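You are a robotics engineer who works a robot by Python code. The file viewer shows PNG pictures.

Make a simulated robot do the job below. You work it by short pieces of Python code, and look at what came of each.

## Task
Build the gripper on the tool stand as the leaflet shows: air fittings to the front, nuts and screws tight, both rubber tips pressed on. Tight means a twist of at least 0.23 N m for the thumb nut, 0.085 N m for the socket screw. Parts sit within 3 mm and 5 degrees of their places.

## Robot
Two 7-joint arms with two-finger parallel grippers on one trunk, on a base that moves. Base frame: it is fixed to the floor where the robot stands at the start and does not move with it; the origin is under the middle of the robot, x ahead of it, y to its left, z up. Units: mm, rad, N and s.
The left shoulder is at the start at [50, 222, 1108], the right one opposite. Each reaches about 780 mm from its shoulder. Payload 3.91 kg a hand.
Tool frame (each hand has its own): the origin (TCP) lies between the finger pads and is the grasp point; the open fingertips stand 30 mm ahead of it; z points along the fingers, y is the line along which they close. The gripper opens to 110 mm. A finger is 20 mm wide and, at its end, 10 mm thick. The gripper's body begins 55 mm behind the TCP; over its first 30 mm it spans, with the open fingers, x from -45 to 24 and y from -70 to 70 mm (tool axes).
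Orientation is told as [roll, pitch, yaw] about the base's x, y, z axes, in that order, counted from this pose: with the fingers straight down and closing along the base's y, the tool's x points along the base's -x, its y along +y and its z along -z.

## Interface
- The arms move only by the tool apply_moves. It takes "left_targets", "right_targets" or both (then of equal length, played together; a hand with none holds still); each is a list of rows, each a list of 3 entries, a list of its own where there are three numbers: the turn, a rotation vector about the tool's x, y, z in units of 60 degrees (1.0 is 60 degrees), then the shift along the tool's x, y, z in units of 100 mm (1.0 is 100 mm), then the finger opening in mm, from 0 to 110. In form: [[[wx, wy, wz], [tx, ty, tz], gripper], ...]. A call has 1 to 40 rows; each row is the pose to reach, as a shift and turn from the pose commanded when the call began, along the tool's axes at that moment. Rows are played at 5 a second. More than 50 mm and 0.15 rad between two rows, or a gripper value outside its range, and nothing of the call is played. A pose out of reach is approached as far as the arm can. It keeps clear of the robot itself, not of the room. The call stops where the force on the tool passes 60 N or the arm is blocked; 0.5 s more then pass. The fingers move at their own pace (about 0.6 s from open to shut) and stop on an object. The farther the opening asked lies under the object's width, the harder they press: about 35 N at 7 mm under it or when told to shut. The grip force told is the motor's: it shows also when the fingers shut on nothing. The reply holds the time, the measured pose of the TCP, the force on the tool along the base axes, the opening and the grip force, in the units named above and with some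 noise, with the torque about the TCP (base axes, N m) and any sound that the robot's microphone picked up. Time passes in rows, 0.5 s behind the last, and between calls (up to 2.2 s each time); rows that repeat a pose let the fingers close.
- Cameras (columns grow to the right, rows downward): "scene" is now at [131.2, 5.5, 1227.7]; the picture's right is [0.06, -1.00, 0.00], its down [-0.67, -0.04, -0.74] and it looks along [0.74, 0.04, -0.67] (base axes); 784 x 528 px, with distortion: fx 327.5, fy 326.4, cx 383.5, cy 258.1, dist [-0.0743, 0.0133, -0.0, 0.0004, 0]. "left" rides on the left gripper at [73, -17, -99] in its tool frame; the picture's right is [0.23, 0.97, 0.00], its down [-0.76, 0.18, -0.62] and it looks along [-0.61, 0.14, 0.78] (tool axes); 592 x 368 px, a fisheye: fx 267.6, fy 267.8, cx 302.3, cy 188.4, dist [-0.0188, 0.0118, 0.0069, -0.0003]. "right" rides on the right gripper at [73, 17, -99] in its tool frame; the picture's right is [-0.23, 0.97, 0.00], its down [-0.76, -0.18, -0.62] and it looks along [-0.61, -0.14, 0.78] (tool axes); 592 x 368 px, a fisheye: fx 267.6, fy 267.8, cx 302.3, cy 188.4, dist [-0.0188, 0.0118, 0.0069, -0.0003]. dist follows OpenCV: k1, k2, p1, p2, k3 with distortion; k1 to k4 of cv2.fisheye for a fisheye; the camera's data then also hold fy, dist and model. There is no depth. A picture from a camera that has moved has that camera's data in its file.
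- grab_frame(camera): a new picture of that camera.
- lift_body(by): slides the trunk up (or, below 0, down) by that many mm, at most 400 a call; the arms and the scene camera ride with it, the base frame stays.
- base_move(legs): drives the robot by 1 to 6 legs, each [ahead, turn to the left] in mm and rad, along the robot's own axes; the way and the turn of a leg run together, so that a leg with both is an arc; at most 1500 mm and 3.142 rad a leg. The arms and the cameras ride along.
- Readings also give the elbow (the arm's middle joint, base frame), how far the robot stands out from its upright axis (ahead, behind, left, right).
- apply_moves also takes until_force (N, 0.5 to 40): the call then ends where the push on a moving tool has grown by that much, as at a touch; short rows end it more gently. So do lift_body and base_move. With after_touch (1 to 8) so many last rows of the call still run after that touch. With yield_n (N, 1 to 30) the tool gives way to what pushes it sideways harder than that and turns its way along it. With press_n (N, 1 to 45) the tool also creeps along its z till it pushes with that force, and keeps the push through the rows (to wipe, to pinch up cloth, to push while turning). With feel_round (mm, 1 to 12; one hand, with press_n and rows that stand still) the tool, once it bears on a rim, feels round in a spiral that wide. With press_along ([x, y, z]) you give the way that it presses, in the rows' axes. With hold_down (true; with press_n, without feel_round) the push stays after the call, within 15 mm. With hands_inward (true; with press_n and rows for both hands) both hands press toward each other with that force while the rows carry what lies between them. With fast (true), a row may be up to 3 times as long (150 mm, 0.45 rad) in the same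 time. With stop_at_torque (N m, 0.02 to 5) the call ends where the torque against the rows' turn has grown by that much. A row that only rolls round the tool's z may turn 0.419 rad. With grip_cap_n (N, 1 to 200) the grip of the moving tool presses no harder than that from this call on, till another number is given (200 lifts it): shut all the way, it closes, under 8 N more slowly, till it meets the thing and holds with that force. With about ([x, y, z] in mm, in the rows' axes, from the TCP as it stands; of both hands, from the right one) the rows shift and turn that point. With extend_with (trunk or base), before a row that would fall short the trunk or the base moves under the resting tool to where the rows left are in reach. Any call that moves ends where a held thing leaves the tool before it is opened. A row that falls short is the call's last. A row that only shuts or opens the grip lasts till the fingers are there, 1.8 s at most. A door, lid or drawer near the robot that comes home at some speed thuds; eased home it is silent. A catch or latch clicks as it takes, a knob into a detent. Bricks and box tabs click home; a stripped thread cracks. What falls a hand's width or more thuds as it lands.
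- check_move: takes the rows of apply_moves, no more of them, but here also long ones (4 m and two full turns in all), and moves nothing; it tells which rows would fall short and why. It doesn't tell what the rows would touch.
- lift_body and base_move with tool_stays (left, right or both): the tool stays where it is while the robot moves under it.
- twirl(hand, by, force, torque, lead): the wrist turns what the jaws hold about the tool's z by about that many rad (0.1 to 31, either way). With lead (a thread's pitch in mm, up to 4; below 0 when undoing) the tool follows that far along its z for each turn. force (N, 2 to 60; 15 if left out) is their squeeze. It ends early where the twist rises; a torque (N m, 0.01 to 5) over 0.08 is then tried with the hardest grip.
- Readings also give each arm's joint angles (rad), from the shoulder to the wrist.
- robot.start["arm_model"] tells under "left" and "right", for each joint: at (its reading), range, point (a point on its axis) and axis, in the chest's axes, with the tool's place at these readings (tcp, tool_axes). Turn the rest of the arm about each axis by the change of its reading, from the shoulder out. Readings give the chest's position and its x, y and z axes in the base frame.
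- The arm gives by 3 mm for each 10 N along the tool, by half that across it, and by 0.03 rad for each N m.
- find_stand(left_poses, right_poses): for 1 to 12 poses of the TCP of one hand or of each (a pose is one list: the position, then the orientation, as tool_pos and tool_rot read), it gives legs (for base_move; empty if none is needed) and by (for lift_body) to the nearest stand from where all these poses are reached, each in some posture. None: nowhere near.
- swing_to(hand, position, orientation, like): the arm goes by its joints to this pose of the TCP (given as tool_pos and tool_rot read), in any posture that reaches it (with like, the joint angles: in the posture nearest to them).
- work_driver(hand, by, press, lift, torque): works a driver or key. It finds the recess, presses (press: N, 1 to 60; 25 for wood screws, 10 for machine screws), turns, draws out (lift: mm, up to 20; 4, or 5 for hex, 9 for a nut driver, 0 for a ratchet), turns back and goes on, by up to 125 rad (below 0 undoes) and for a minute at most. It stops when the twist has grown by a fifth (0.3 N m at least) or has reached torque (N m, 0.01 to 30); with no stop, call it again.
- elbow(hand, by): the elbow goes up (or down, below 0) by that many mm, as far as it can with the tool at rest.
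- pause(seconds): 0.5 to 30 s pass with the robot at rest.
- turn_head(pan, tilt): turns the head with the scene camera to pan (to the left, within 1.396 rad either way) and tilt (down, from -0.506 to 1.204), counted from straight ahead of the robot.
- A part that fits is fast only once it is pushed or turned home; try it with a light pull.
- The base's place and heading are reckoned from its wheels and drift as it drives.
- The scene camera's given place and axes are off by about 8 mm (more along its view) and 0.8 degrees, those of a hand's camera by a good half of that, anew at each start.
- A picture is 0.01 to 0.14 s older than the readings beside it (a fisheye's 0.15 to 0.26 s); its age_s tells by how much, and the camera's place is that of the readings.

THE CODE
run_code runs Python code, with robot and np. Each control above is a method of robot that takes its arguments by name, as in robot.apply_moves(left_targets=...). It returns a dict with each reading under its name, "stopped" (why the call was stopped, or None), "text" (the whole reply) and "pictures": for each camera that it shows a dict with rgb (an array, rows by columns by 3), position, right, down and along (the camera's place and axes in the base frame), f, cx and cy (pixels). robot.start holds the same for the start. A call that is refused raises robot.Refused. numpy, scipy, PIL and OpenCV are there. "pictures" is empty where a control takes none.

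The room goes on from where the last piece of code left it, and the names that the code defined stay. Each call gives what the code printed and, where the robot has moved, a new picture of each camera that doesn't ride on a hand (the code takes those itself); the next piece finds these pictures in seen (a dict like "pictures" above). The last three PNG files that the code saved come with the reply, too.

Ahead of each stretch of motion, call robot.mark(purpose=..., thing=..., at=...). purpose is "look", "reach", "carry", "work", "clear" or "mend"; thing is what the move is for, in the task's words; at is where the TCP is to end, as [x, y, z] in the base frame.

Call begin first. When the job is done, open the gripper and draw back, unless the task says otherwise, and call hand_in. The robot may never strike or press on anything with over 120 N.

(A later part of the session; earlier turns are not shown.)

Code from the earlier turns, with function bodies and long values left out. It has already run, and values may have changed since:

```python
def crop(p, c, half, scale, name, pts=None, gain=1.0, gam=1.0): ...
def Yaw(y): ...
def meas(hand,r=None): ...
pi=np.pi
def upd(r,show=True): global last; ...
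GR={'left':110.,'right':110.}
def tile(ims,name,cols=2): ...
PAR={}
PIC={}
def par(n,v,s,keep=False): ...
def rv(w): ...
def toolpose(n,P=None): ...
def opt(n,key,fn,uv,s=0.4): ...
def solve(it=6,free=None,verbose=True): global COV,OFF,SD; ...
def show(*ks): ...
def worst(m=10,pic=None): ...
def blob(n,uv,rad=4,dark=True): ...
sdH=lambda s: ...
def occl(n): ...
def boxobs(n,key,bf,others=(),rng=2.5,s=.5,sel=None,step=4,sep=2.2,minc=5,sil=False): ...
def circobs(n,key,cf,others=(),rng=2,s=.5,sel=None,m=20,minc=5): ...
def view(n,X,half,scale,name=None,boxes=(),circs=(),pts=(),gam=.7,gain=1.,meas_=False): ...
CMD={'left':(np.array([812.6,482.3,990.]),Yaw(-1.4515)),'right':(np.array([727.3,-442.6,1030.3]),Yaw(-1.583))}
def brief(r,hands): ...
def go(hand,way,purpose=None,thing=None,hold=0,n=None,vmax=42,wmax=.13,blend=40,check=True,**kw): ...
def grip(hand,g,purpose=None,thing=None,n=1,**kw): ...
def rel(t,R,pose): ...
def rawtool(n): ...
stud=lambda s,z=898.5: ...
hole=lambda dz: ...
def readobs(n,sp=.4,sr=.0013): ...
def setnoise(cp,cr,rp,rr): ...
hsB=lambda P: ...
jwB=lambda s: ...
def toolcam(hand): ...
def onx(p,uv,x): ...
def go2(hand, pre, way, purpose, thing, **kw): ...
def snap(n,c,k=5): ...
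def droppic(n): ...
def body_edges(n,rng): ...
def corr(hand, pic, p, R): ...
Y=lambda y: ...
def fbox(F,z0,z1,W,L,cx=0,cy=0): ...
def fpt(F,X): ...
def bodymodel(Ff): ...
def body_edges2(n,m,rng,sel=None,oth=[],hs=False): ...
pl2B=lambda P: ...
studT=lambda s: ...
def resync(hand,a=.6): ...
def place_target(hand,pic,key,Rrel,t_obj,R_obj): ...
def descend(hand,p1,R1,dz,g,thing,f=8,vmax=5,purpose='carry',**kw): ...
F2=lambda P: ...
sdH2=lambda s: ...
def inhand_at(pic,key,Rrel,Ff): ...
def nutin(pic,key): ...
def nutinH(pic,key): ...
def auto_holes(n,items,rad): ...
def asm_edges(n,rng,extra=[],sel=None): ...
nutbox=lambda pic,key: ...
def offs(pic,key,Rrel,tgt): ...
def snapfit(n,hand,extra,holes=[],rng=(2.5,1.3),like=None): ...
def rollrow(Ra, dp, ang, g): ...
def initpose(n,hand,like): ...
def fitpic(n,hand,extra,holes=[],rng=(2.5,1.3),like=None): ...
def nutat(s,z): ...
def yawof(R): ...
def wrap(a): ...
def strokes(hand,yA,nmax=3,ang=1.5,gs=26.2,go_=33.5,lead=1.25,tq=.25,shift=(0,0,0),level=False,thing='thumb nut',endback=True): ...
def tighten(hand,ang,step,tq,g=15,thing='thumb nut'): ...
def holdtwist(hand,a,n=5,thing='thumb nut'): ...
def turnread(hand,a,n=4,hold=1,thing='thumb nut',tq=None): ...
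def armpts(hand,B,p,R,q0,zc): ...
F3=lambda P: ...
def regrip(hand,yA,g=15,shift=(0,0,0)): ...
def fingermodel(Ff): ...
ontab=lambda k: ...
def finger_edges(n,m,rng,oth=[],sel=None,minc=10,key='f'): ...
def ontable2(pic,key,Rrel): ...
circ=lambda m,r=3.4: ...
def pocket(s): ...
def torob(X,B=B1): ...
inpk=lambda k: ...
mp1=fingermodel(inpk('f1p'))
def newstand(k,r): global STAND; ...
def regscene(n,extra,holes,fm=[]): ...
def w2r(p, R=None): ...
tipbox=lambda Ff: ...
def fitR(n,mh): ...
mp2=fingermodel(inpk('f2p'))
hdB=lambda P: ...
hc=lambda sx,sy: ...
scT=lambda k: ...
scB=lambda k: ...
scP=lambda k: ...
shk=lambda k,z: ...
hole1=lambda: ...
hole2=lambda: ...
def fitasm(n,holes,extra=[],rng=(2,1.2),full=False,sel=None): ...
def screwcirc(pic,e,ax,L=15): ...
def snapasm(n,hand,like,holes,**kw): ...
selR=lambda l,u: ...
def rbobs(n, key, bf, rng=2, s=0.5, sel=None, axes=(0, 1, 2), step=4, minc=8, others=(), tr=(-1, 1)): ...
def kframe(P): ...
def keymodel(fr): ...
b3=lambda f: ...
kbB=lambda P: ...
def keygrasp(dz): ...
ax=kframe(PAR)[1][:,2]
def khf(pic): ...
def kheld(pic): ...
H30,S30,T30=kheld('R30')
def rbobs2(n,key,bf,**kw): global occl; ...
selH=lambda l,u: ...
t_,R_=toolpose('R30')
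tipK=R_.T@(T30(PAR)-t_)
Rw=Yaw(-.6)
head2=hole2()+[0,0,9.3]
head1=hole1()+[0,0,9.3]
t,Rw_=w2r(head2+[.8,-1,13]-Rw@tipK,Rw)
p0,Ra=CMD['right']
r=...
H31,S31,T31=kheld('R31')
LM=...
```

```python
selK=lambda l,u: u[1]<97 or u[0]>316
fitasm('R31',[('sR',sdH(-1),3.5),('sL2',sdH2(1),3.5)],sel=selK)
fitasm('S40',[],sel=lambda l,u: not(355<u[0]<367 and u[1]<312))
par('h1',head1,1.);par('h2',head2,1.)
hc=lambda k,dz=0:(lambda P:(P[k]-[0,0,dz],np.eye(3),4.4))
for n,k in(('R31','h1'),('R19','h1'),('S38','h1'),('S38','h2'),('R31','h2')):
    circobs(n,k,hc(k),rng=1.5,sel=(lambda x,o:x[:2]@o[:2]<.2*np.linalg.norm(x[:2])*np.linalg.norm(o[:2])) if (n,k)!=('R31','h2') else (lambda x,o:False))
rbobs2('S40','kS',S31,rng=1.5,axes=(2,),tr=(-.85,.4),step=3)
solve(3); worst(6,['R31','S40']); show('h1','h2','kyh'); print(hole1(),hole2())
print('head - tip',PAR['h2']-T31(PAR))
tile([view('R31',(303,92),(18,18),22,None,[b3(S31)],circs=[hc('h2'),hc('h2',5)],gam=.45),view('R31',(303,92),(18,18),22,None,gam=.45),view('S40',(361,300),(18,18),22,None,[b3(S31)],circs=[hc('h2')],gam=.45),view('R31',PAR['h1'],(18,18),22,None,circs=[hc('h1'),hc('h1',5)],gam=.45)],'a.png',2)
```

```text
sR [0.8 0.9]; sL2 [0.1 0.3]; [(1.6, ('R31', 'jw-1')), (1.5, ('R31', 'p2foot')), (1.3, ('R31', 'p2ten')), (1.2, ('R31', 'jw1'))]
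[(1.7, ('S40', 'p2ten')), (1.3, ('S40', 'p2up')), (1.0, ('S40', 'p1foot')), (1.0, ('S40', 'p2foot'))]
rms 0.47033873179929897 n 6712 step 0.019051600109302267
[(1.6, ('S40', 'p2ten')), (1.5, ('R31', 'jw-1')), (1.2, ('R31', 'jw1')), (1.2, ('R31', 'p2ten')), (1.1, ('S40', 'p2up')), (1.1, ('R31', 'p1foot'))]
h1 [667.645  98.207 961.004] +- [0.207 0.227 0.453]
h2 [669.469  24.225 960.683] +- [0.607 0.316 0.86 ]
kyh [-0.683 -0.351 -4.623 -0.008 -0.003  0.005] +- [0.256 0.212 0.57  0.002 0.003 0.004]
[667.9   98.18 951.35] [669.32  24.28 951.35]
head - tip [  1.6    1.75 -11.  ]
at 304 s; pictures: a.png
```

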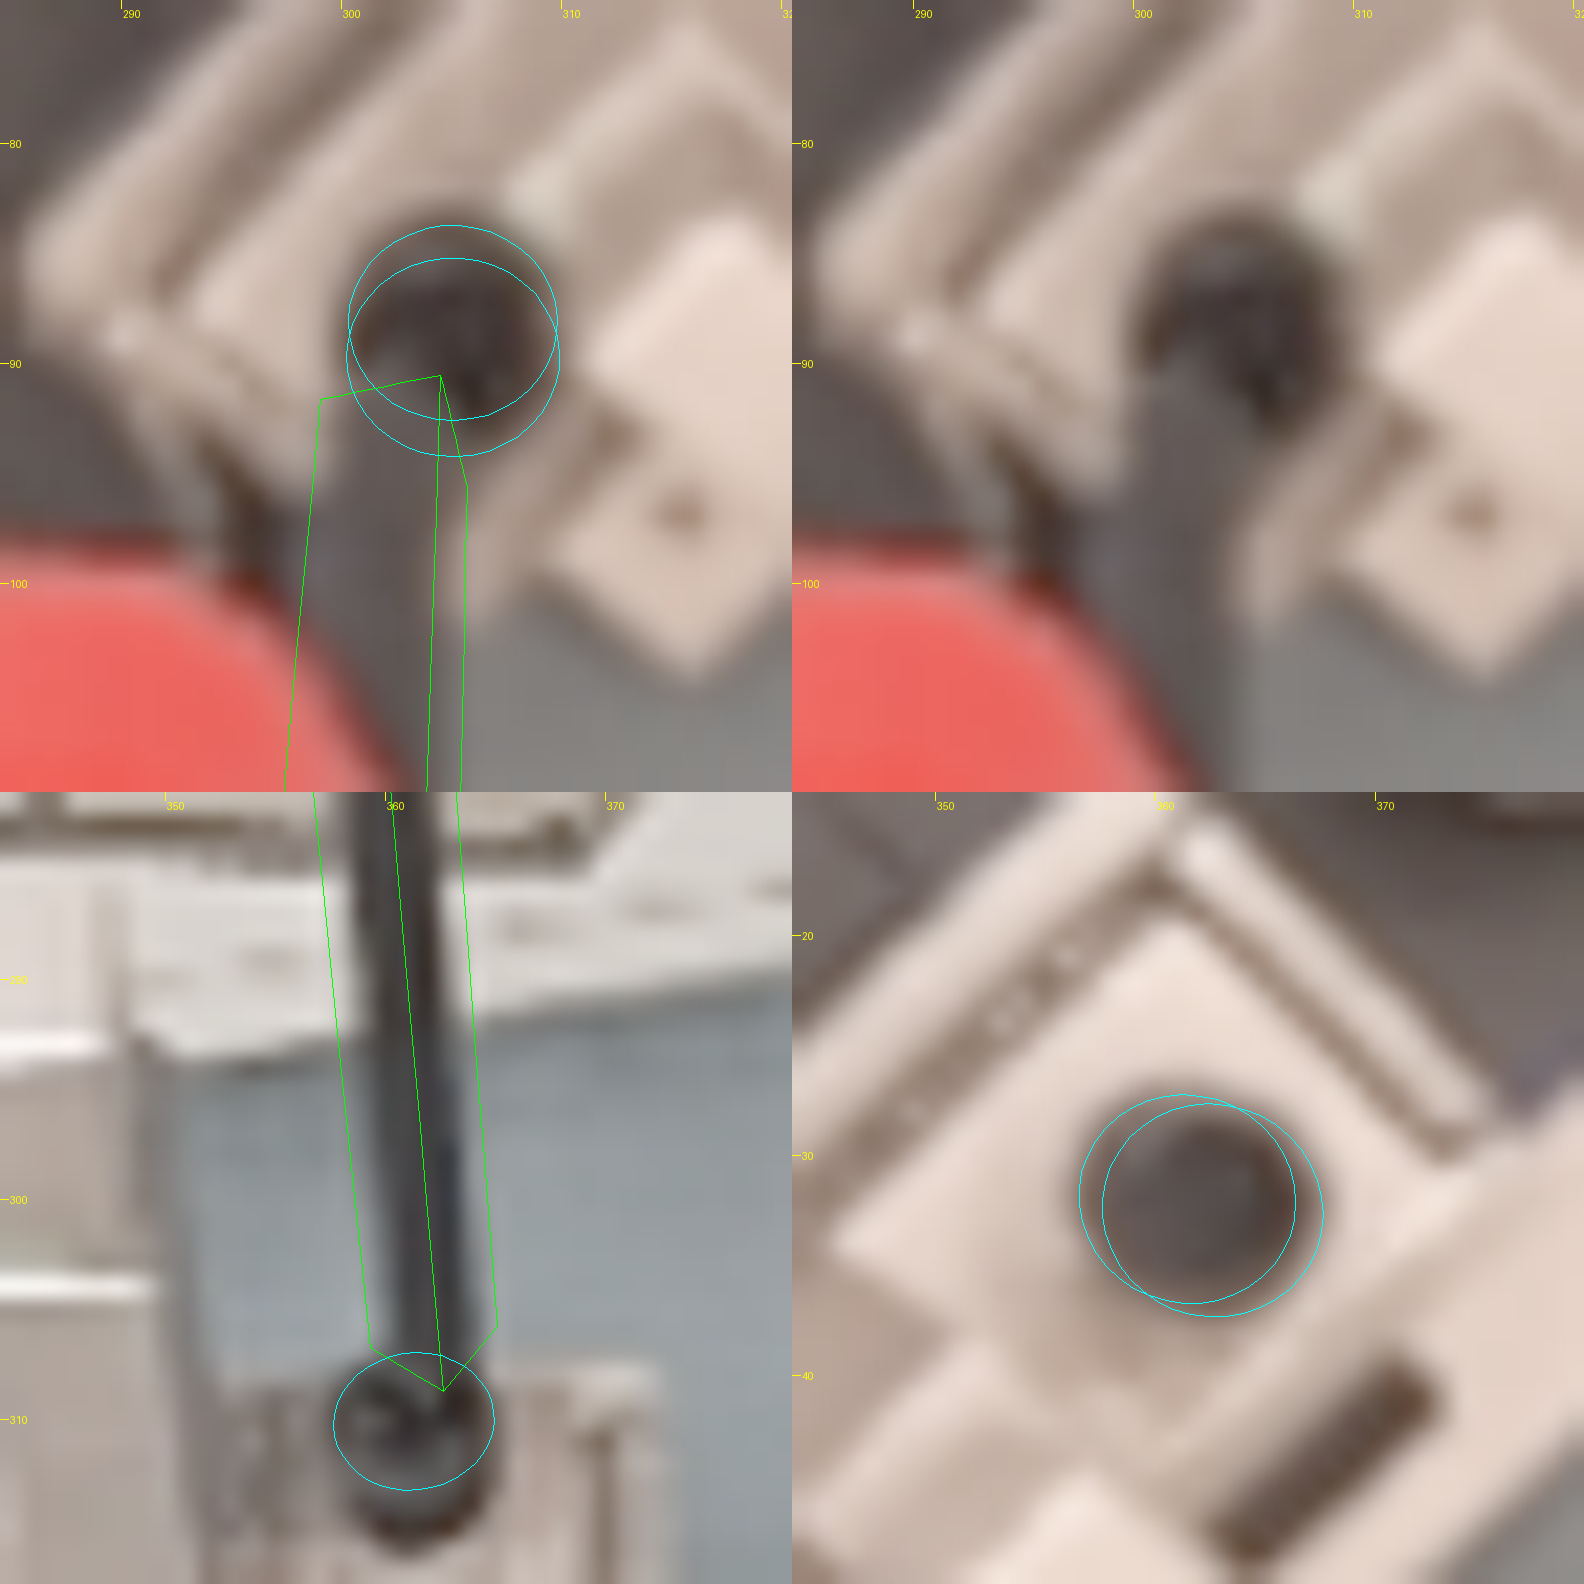

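```python
p0,Ra=CMD['right']
go('right',[(p0+[1.0,1.35,-5.5],Ra,0)],'reach','socket screw',n=3,hold=2)
snapasm('R32','right','R31',[('sR',sdH(-1),3.5),('sL2',sdH2(1),3.5)],sel=selK); snap('S41','scene')
PAR['n_S41']=PAR['n_S40'].copy()
H32,S32,T32=kheld('R32'); print('head - tip',PAR['h2']-T32(PAR))
tile([view('R32',(303,92),(18,18),22,None,[b3(S32)],circs=[hc('h2'),hc('h2',5)],gam=.45),view('S41',(361,302),(18,18),22,None,[b3(S32)],circs=[hc('h2')],gam=.45)],'a.png',2)
```

```text
t=304.6 stopped=None
 right p=[ 669.    25.2 1095.1] rpy=[0.0, 0.003, -0.605] dev=[-1.49  1.26  0.19] drot=[ 2.  2. -2.] F=[-0.5, -0.2, -0.1] T=[0.02, 0.0, -0.05] w=16.9 grip=34.6 q=[ 1.74  0.11 -1.42  1.78 -1.36  1.7  -0.92] 
 chest z 1189.4 ["right joints allow a turn about the tool's z of: [4.538, -2.094]", 'stops so far: 1']
sR [-0.5 -0.7]; sL2 [0.2 0. ]; [(1.4, ('R32', 'jw-1')), (1.4, ('R32', 'jw1')), (1.4, ('R32', 'p1foot')), (1.3, ('R32', 'p2foot'))]
head - tip [-0.23 -0.66 -7.03]
at 305 s; pictures: scene, a.png
```

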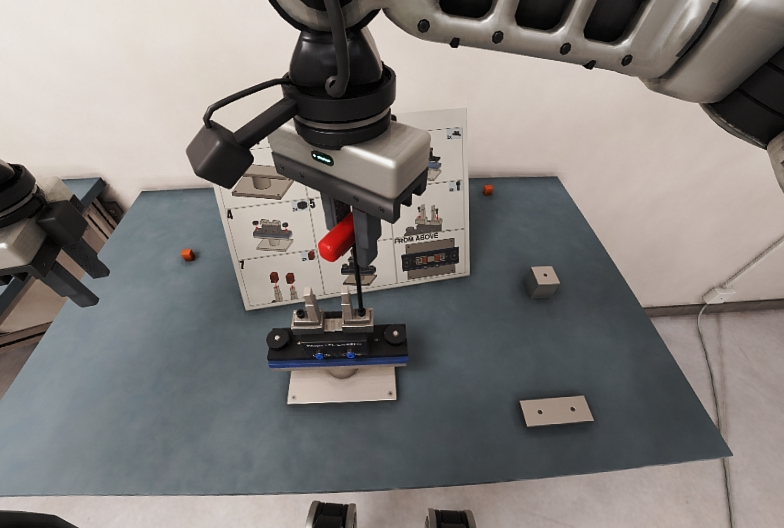

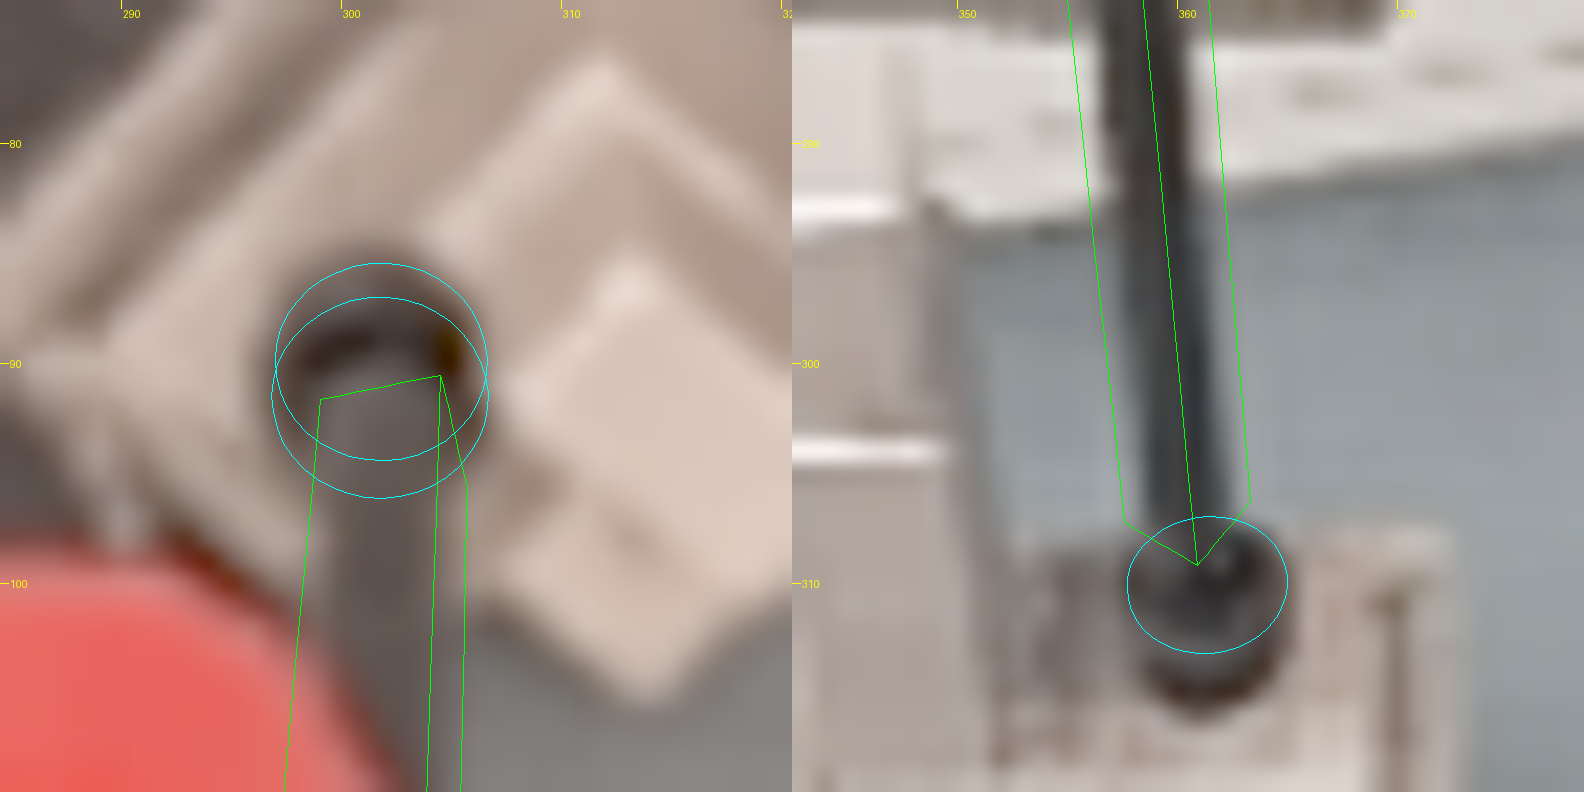

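```python
robot.mark(purpose='work',thing='socket screw',at=[float(x) for x in meas('right')[0]-[0,0,13]])
PRE=(CMD['right'][0].copy(),CMD['right'][1].copy(),meas('right'))
r=upd(robot.work_driver(hand='right',by=50,press=10,lift=5,torque=0.14),False); print(r['text'])
snap('R33','right'); snap('S42','scene')
tile([crop(PIC['R33']['p'],(300,95),(40,40),10,None,gam=.5),crop(PIC['S42']['p'],(350,305),(40,40),10,None,gam=.6)],'a.png',2)
```

```text
clock: 367.7
left_tool_pos: [695.7, 364.9, 1011.5]
left_tool_rot: [-0.001, -0.003, -1.358]
left_wrist_force: [0.5, 0.0, 0.6]
left_wrist_torque: [-0.03, 0.0, -0.04]
left_gripper_width: 35.1
left_finger_force: 0.1
left_joint angles: [1.079, 1.566, -1.038, 2.098, 1.593, -1.606, -0.752]
left_elbow: [447.3, 512.0, 1190.7]
right_tool_pos: [667.6, 24.3, 1094.1]
right_tool_rot: [-0.003, -0.001, 1.625]
right_wrist_force: [-0.1, 0.5, -0.6]
right_wrist_torque: [-0.02, 0.0, 0.0]
right_gripper_width: 16.9
right_finger_force: 35.4
right_joint angles: [2.169, 0.096, -1.826, 1.789, -1.011, 1.29, 2.978]
right_elbow: [621.2, -250.1, 1354.9]
trunk travel left (down, up): [-431.0, 52.0]
robot x, y, heading: [339.1, 1.5, -0.068]
stands out: [390.0, 293.0, 580.0, 293.0]
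chest position: [339.1, 0.8, 1189.0]
chest axes: [[0.9973, -0.0733, -0.0001], [0.0733, 0.9973, 0.0], [0.0001, 0.0, 1.0]]
head pan, tilt: [0.051, 0.869]
stops so far: 1
turned: 6.999
at 368 s; pictures: scene, a.png
```

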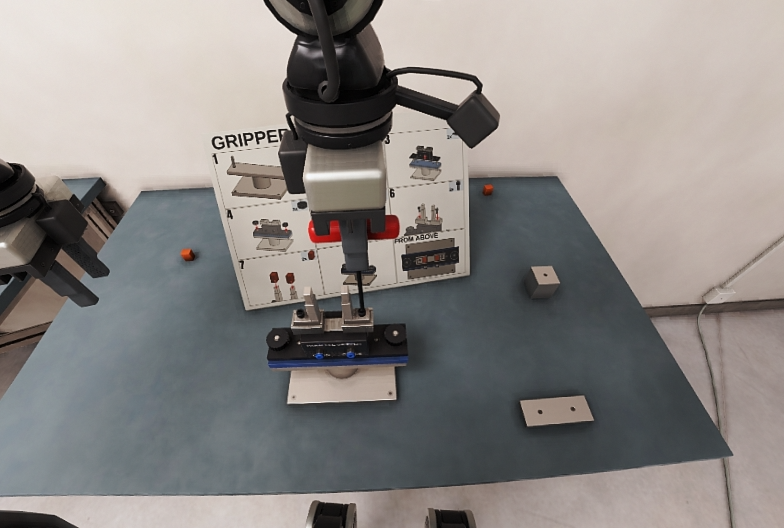

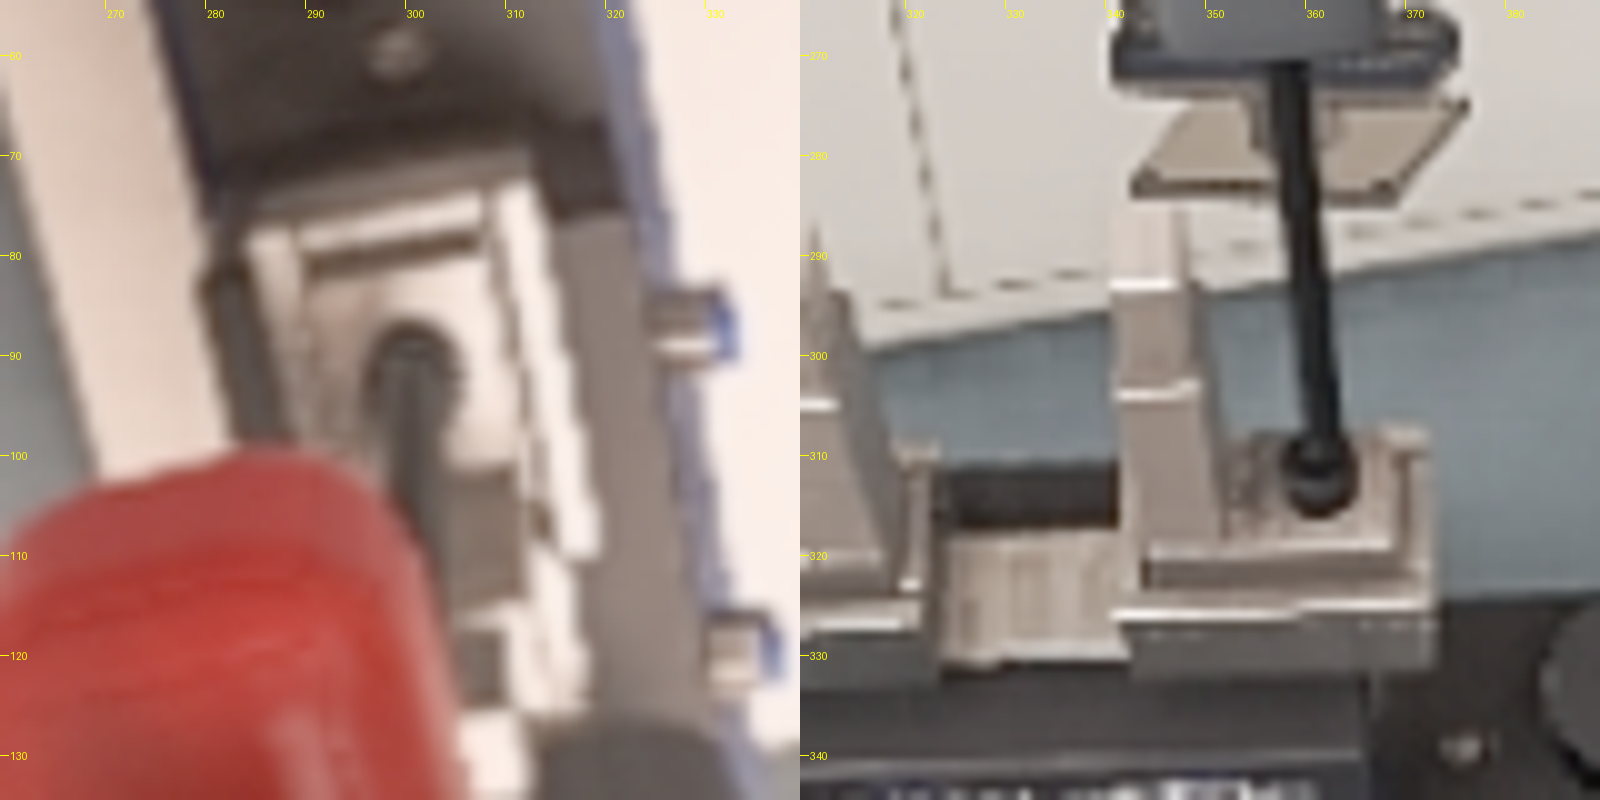

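```python
print({k:v for k,v in r.items() if k not in('pictures','text')})
initpose('R33','right','R32'); readobs('R33',1.2,.0015)
PAR['n_S42']=PAR['n_S40'].copy()
H33,S33,T33=kheld('R33')
tile([view('R33',(300,90),(110,90),4,None,mp1['boxes']+mp2['boxes'],pts=[head2,T33(PAR)]+[f(PAR) for _,f,_ in LM],gam=.8),view('S41',(361,308),(12,12),30,None,circs=[hc('h2')],gam=.6),view('S42',(361,308),(12,12),30,None,circs=[hc('h2')],gam=.6)],'a.png',2)
```

```text
{'stopped': None, 'clock': 367.7, 'left_tool_pos': [695.7, 364.9, 1011.5], 'left_tool_rot': [-0.001, -0.003, -1.358], 'left_wrist_force': [0.5, 0.0, 0.6], 'left_wrist_torque': [-0.03, 0.0, -0.04], 'left_gripper_width': 35.1, 'left_finger_force': 0.1, 'left_joint angles': [1.079, 1.566, -1.038, 2.098, 1.593, -1.606, -0.752], 'left_elbow': [447.3, 512.0, 1190.7], 'right_tool_pos': [667.6, 24.3, 1094.1], 'right_tool_rot': [-0.003, -0.001, 1.625], 'right_wrist_force': [-0.1, 0.5, -0.6], 'right_wrist_torque': [-0.02, 0.0, 0.0], 'right_gripper_width': 16.9, 'right_finger_force': 35.4, 'right_joint angles': [2.169, 0.096, -1.826, 1.789, -1.011, 1.29, 2.978], 'right_elbow': [621.2, -250.1, 1354.9], 'trunk travel left (down, up)': [-431.0, 52.0], 'robot x, y, heading': [339.1, 1.5, -0.068], 'stands out': [390.0, 293.0, 580.0, 293.0], 'chest position': [339.1, 0.8, 1189.0], 'chest axes': [[0.9973, -0.0733, -0.0001], [0.0733, 0.9973, 0.0], [0.0001, 0.0, 1.0]], 'head pan, tilt': [0.051, 0.869], 'stops so far': 1, 'turned': 6.999}
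at 368 s; pictures: a.png
```

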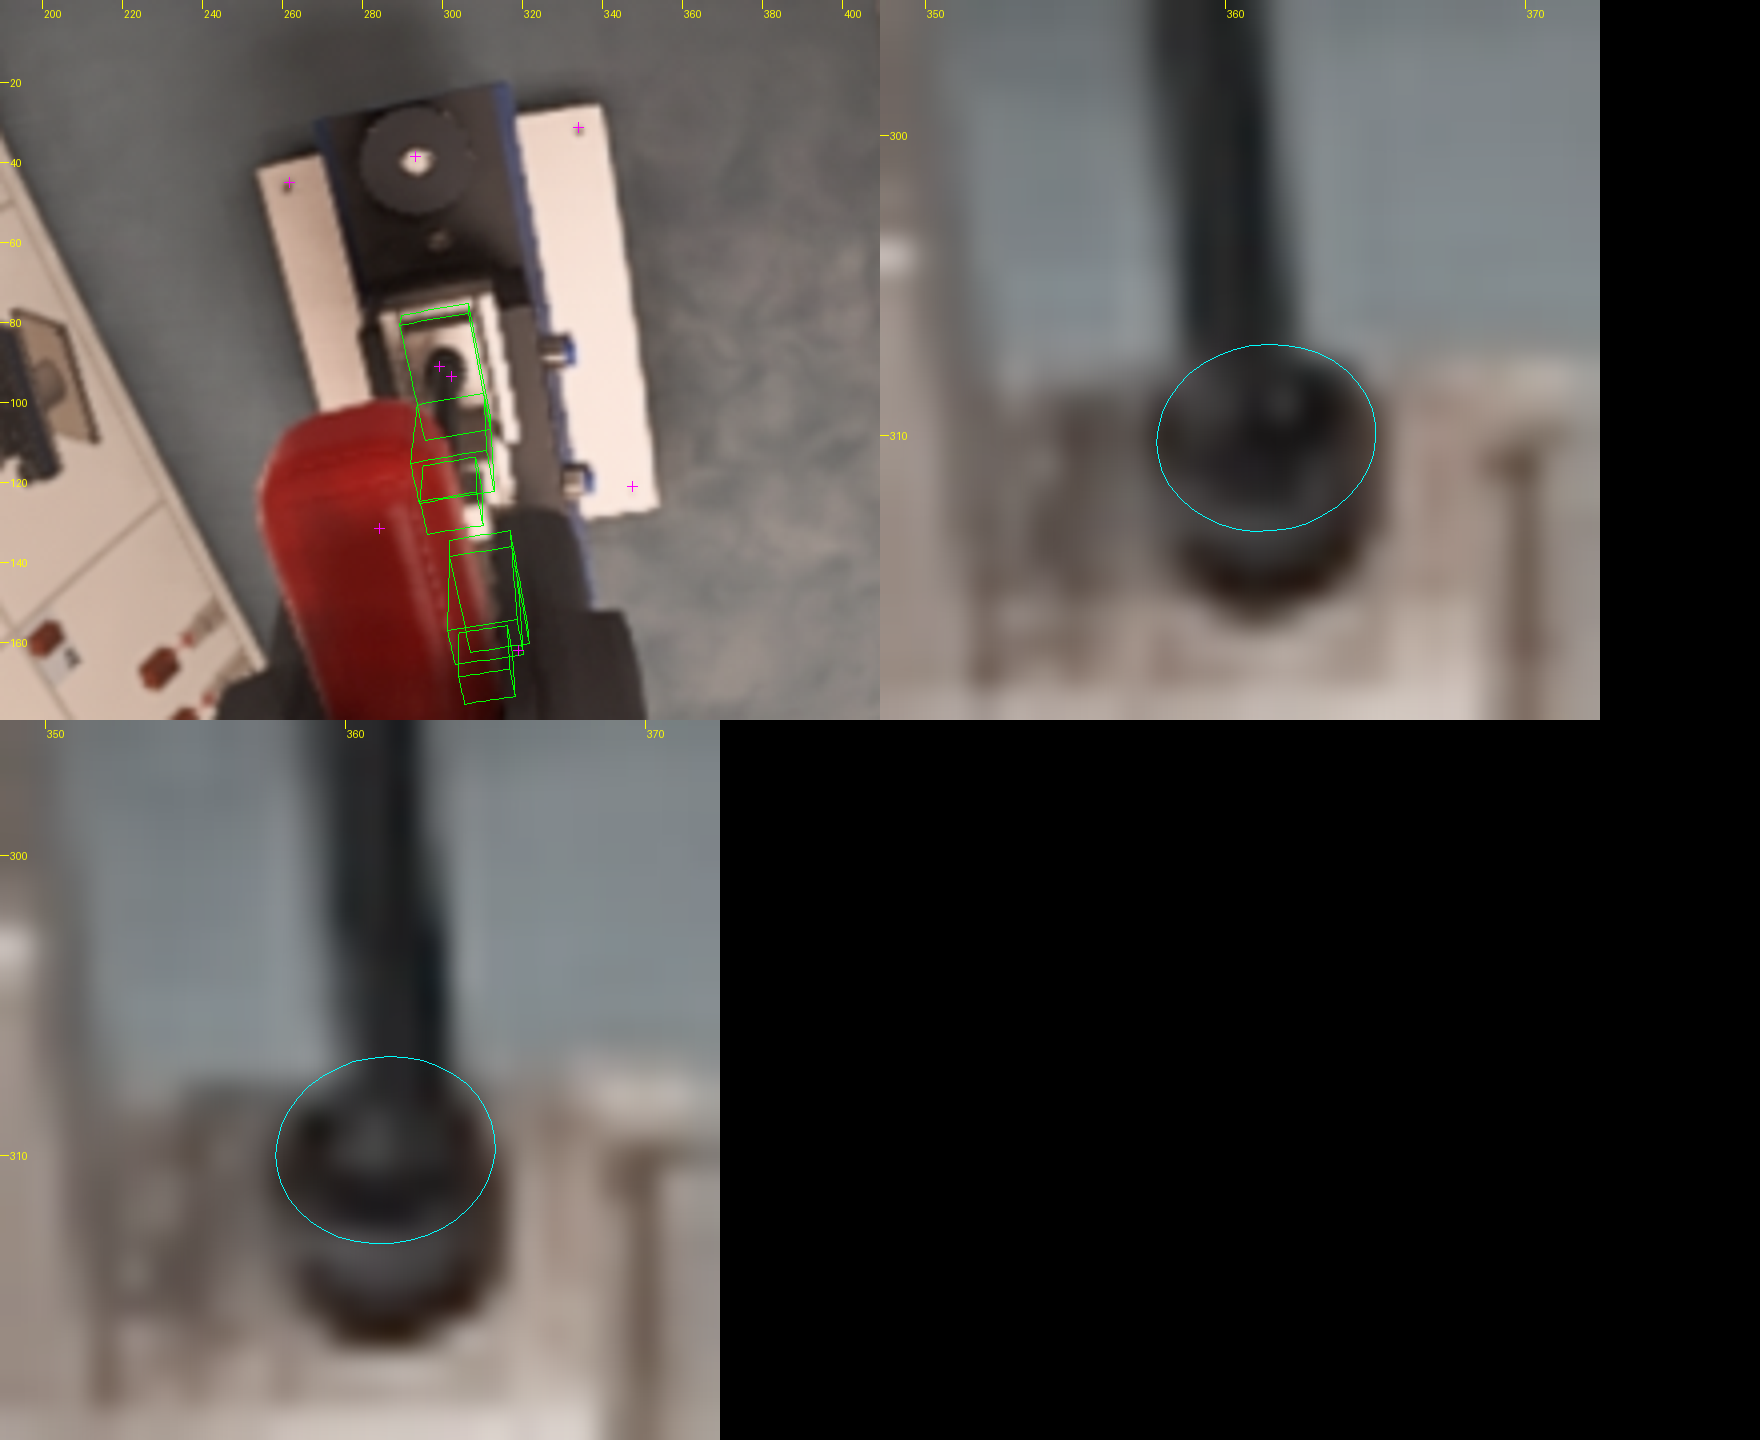

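```python
def roll(hand,a,purpose,thing,step=.41,hold=0,tz=0,shift=(0,0),**kw):
    n=int(np.ceil(abs(a)/step)); g=GR[hand]
    rows=[[[0,0,float(a*(k+1)/n/(pi/3))],[shift[0]/100*(k+1)/n,shift[1]/100*(k+1)/n,float(tz/100*(k+1)/n)],float(g)] for k in range(n)]; rows+=rows[-1:]*hold
    robot.mark(purpose=purpose,thing=thing,at=[float(x) for x in meas(hand)[0]])
    r=upd(robot.apply_moves(**{hand+'_targets':rows},**kw),False); CMD[hand]=meas(hand,r); brief(r,[hand]); return r
r=roll('right',-5*pi/3,'work','socket screw',hold=2)
snap('R34','right'); initpose('R34','right','R32'); readobs('R34',1.2,.0015); snap('S43','scene'); PAR['n_S43']=PAR['n_S40'].copy()
H34,S34,T34=kheld('R34')
tile([view('R34',(300,90),(110,90),4,None,mp1['boxes']+mp2['boxes'],pts=[head2,T34(PAR)]+[f(PAR) for _,f,_ in LM],gam=.8),view('R34',(303,92),(16,16),22,None,[b3(S34)],gam=.5),view('S43',(361,308),(12,12),30,None,circs=[hc('h2')],gam=.6),view('R33',(303,92),(16,16),22,None,[b3(S33)],gam=.5)],'a.png',2)
```

```text
t=370.7 stopped=None
 right p=[ 668.2   23.8 1093.5] rpy=[0.0, -0.001, 0.577] dev=[0. 0. 0.] drot=[0. 0. 0.] F=[-0.4, 0.5, -0.3] T=[-0.03, 0.01, 0.0] w=16.9 grip=35.5 q=[ 1.7   0.11 -1.39  1.79 -1.4   1.73 -2.09] 
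 chest z 1189.7 ["right joints allow a turn about the tool's z of: [5.76, -0.873]", 'stops so far: 1']
at 371 s; pictures: scene, a.png
```

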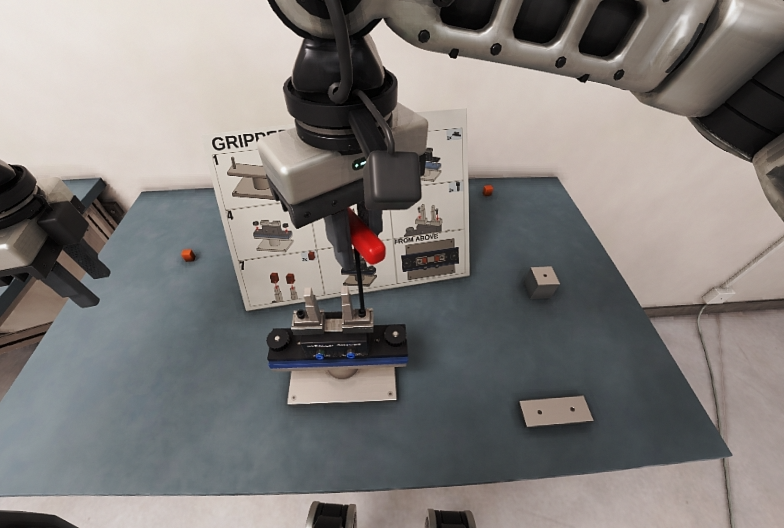

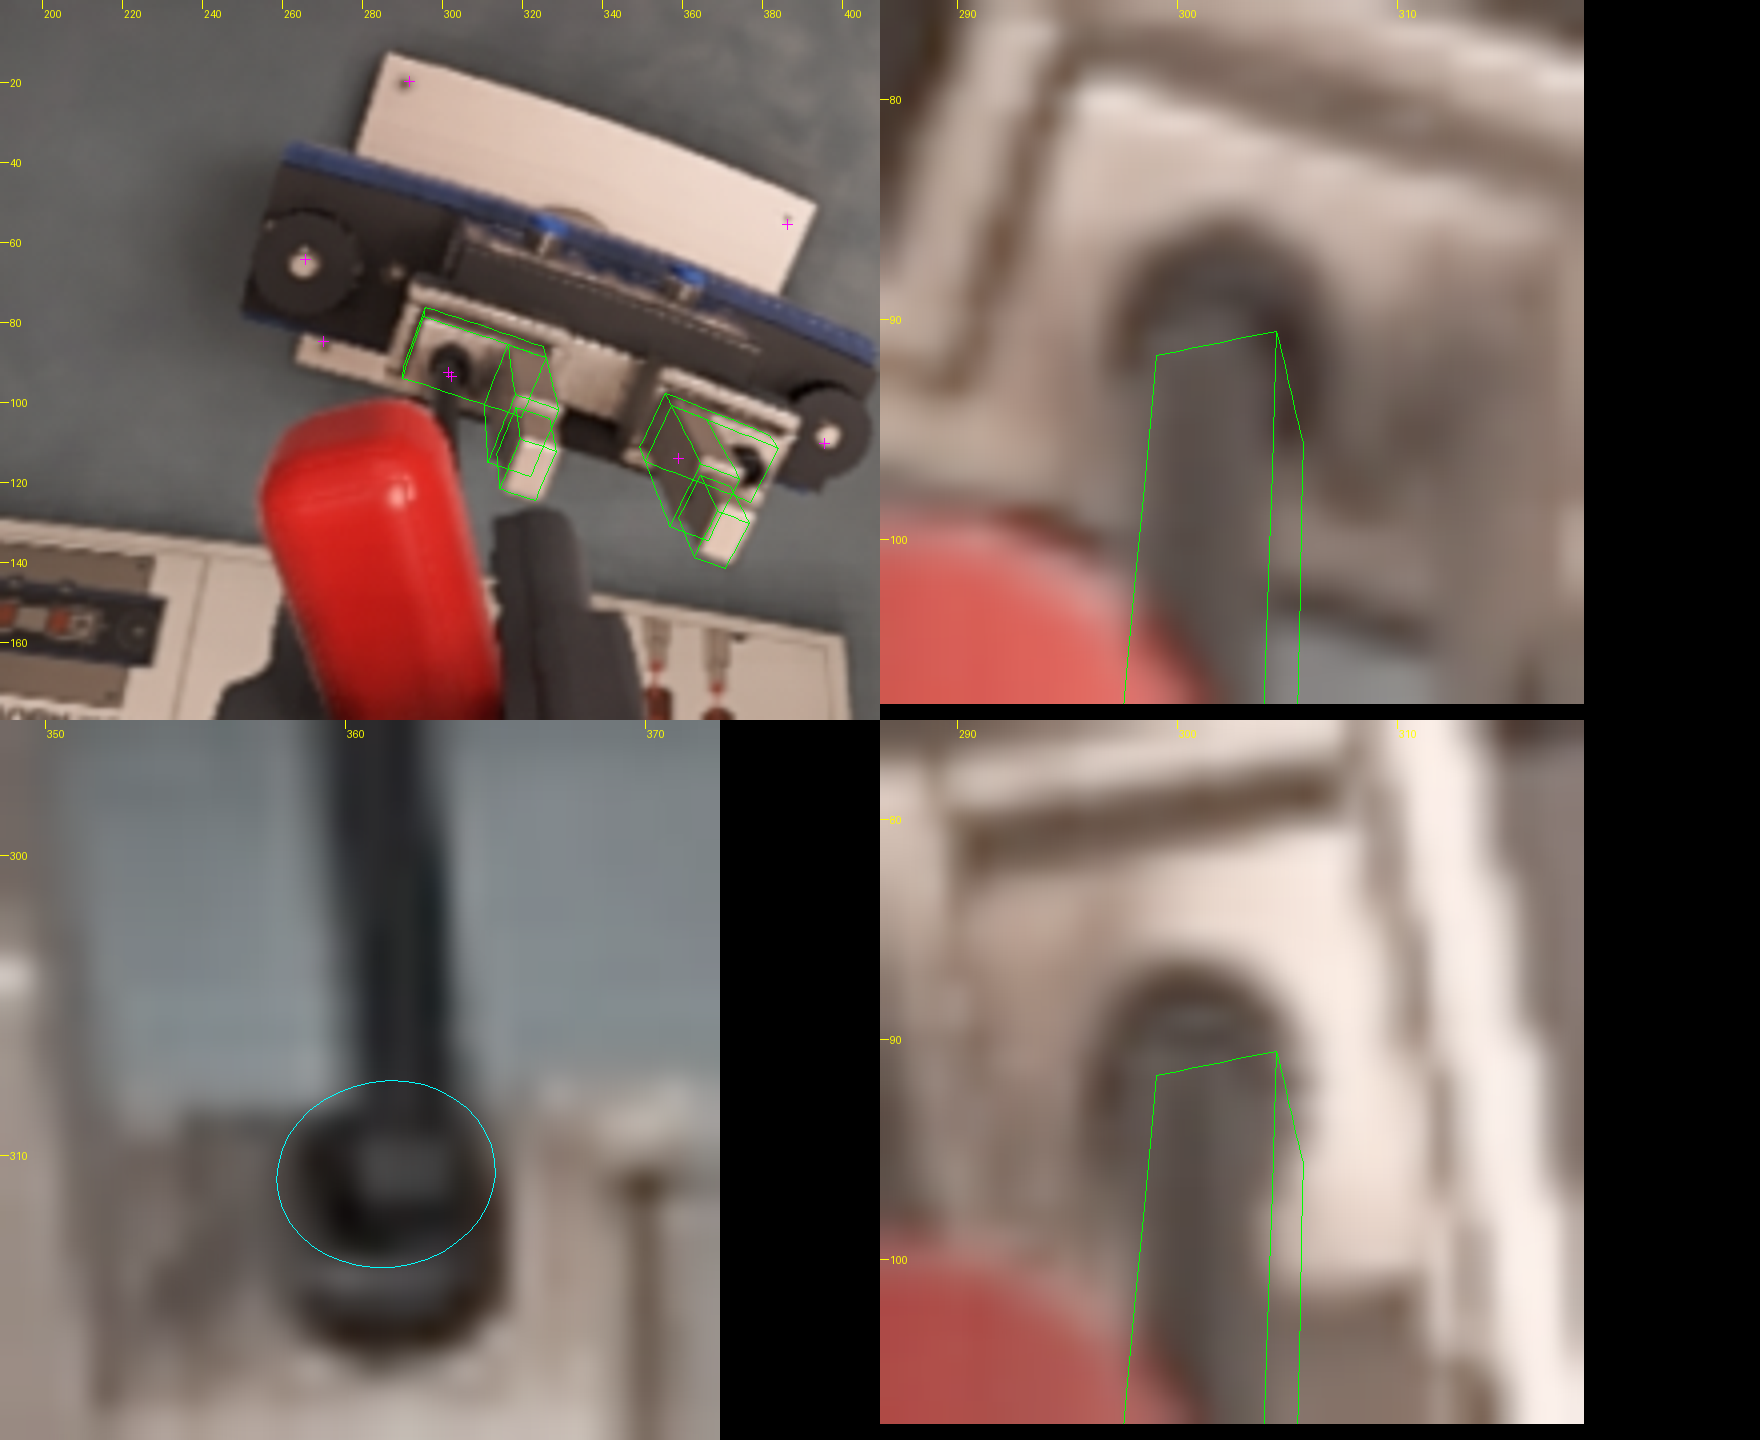

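```python
def seat(hand,f=6,n=5,thing='socket screw',**kw):
    robot.mark(purpose='work',thing=thing,at=[float(x) for x in meas(hand)[0]-[0,0,7]])
    r=upd(robot.apply_moves(**{hand+'_targets':[[[0,0,0],[0,0,0],float(GR[hand])]]*n},press_n=f,**kw),False); CMD[hand]=meas(hand,r); brief(r,[hand]); return r
r=seat('right',6,5,hold_down=True)
print({k:v for k,v in r.items() if k not in('pictures','text') and not k.startswith('left')})
snap('R35','right'); snap('S44','scene'); PAR['n_S44']=PAR['n_S40'].copy()
tile([crop(PIC['R35']['p'],(303,92),(16,16),22,None,gam=.5),view('S44',(361,308),(12,12),30,None,circs=[hc('h2')],gam=.6)],'a.png',2)
```

```text
t=371.9 stopped=None
 right p=[ 669.4   23.5 1088.9] rpy=[-0.001, -0.001, 0.572] dev=[0. 0. 0.] drot=[0. 0. 0.] F=[0.0, -0.9, 6.9] T=[-0.05, 0.01, -0.03] w=16.9 grip=34.9 q=[ 1.7   0.11 -1.4   1.79 -1.41  1.72 -2.09] 
 chest z 1189.8 ["right joints allow a turn about the tool's z of: [5.76, -0.873]", 'stops so far: 1']
{'stopped': None, 'clock': 371.9, 'right_tool_pos': [669.4, 23.5, 1088.9], 'right_tool_rot': [-0.001, -0.001, 0.572], 'right_wrist_force': [0.0, -0.9, 6.9], 'right_mean force': [-0.41, -0.13, 2.73], 'right_still pressing with': 6, 'right_wrist_torque': [-0.05, 0.01, -0.03], 'right_gripper_width': 16.9, 'right_finger_force': 34.9, 'right_joint angles': [1.696, 0.112, -1.398, 1.791, -1.408, 1.724, -2.086], 'right_elbow': [664.1, -262.6, 1230.9], "right joints allow a turn about the tool's z of": [5.76, -0.873], 'trunk travel left (down, up)': [-431.0, 52.0], 'robot x, y, heading': [339.1, 1.5, -0.068], 'stands out': [400.0, 293.0, 580.0, 293.0], 'chest position': [337.6, 1.6, 1189.8], 'chest axes': [[0.9973, -0.0733, 0.0004], [0.0733, 0.9973, 0.0001], [-0.0004, 0.0, 1.0]], 'head pan, tilt': [0.051, 0.869], 'stops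 so far': 1}
at 372 s; pictures: scene, a.png
```

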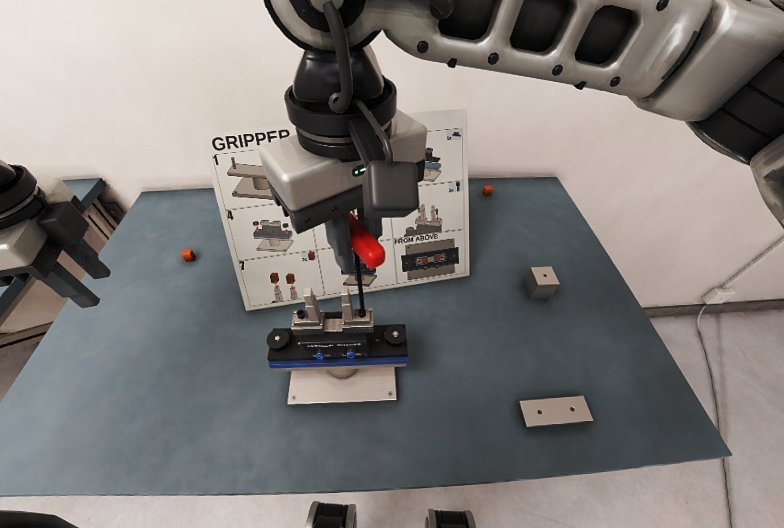

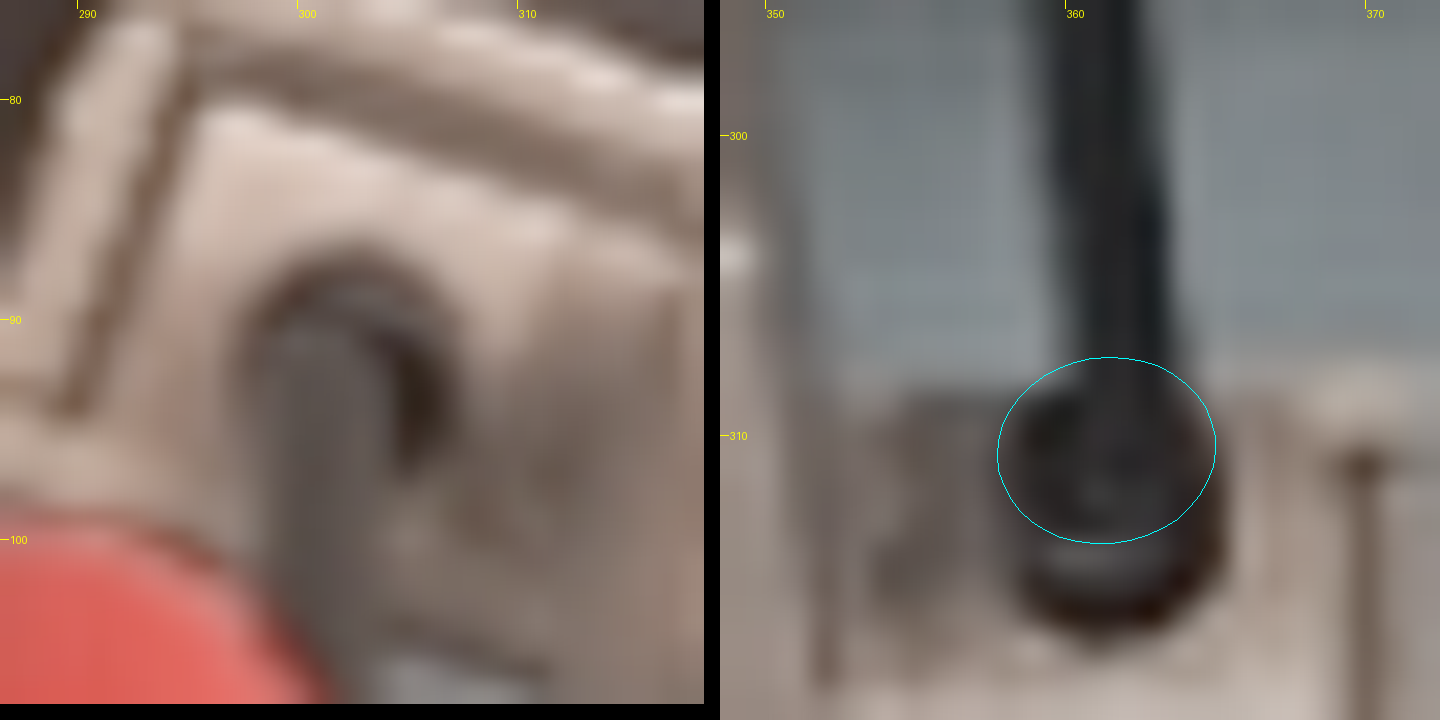

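```python
def stroke(hand,a,shift=(0,0),f=6,slow=6,s0=.14,step=.41,thing='socket screw',hold=0,**kw):
    g=float(GR[hand]); an=[s0*(k+1) for k in range(slow)]; a0=an[-1] if an else 0
    n=int(np.ceil((a-a0)/step-1e-9)); an+=[a0+(a-a0)*(k+1)/n for k in range(n)]
    rows=[[[0,0,float(x/(pi/3))],[float(shift[0]/100*min(1,(k+1)/2)),float(shift[1]/100*min(1,(k+1)/2)),0],g] for k,x in enumerate(an)]; rows+=rows[-1:]*hold
    robot.mark(purpose='work',thing=thing,at=[float(x) for x in meas(hand)[0]])
    r=upd(robot.apply_moves(**{hand+'_targets':rows},press_n=f,**kw),False); CMD[hand]=meas(hand,r); brief(r,[hand]); return r
r=stroke('right',5*pi/3,shift=(0,.9),f=6,stop_at_torque=.3)
snap('R36','right'); snap('S45','scene'); PAR['n_S45']=PAR['n_S40'].copy()
tile([crop(PIC['R36']['p'],(303,92),(16,16),22,None,gam=.5),view('S45',(361,308),(12,12),30,None,circs=[hc('h2')],gam=.6)],'a.png',2)
```

```text
t=376.1 stopped=None
 right p=[ 668.9   24.  1086.9] rpy=[-0.004, -0.008, 1.616] dev=[0. 0. 0.] drot=[0. 0. 0.] F=[-0.4, 0.7, 4.9] T=[0.04, 0.01, 0.01] w=16.9 grip=34.5 q=[ 2.08  0.11 -1.77  1.8  -1.1   1.34  3.03] 
 chest z 1189.7 ["right joints allow a turn about the tool's z of: [0.524, -6.109]", 'stops so far: 1']
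at 376 s; pictures: scene, a.png
```

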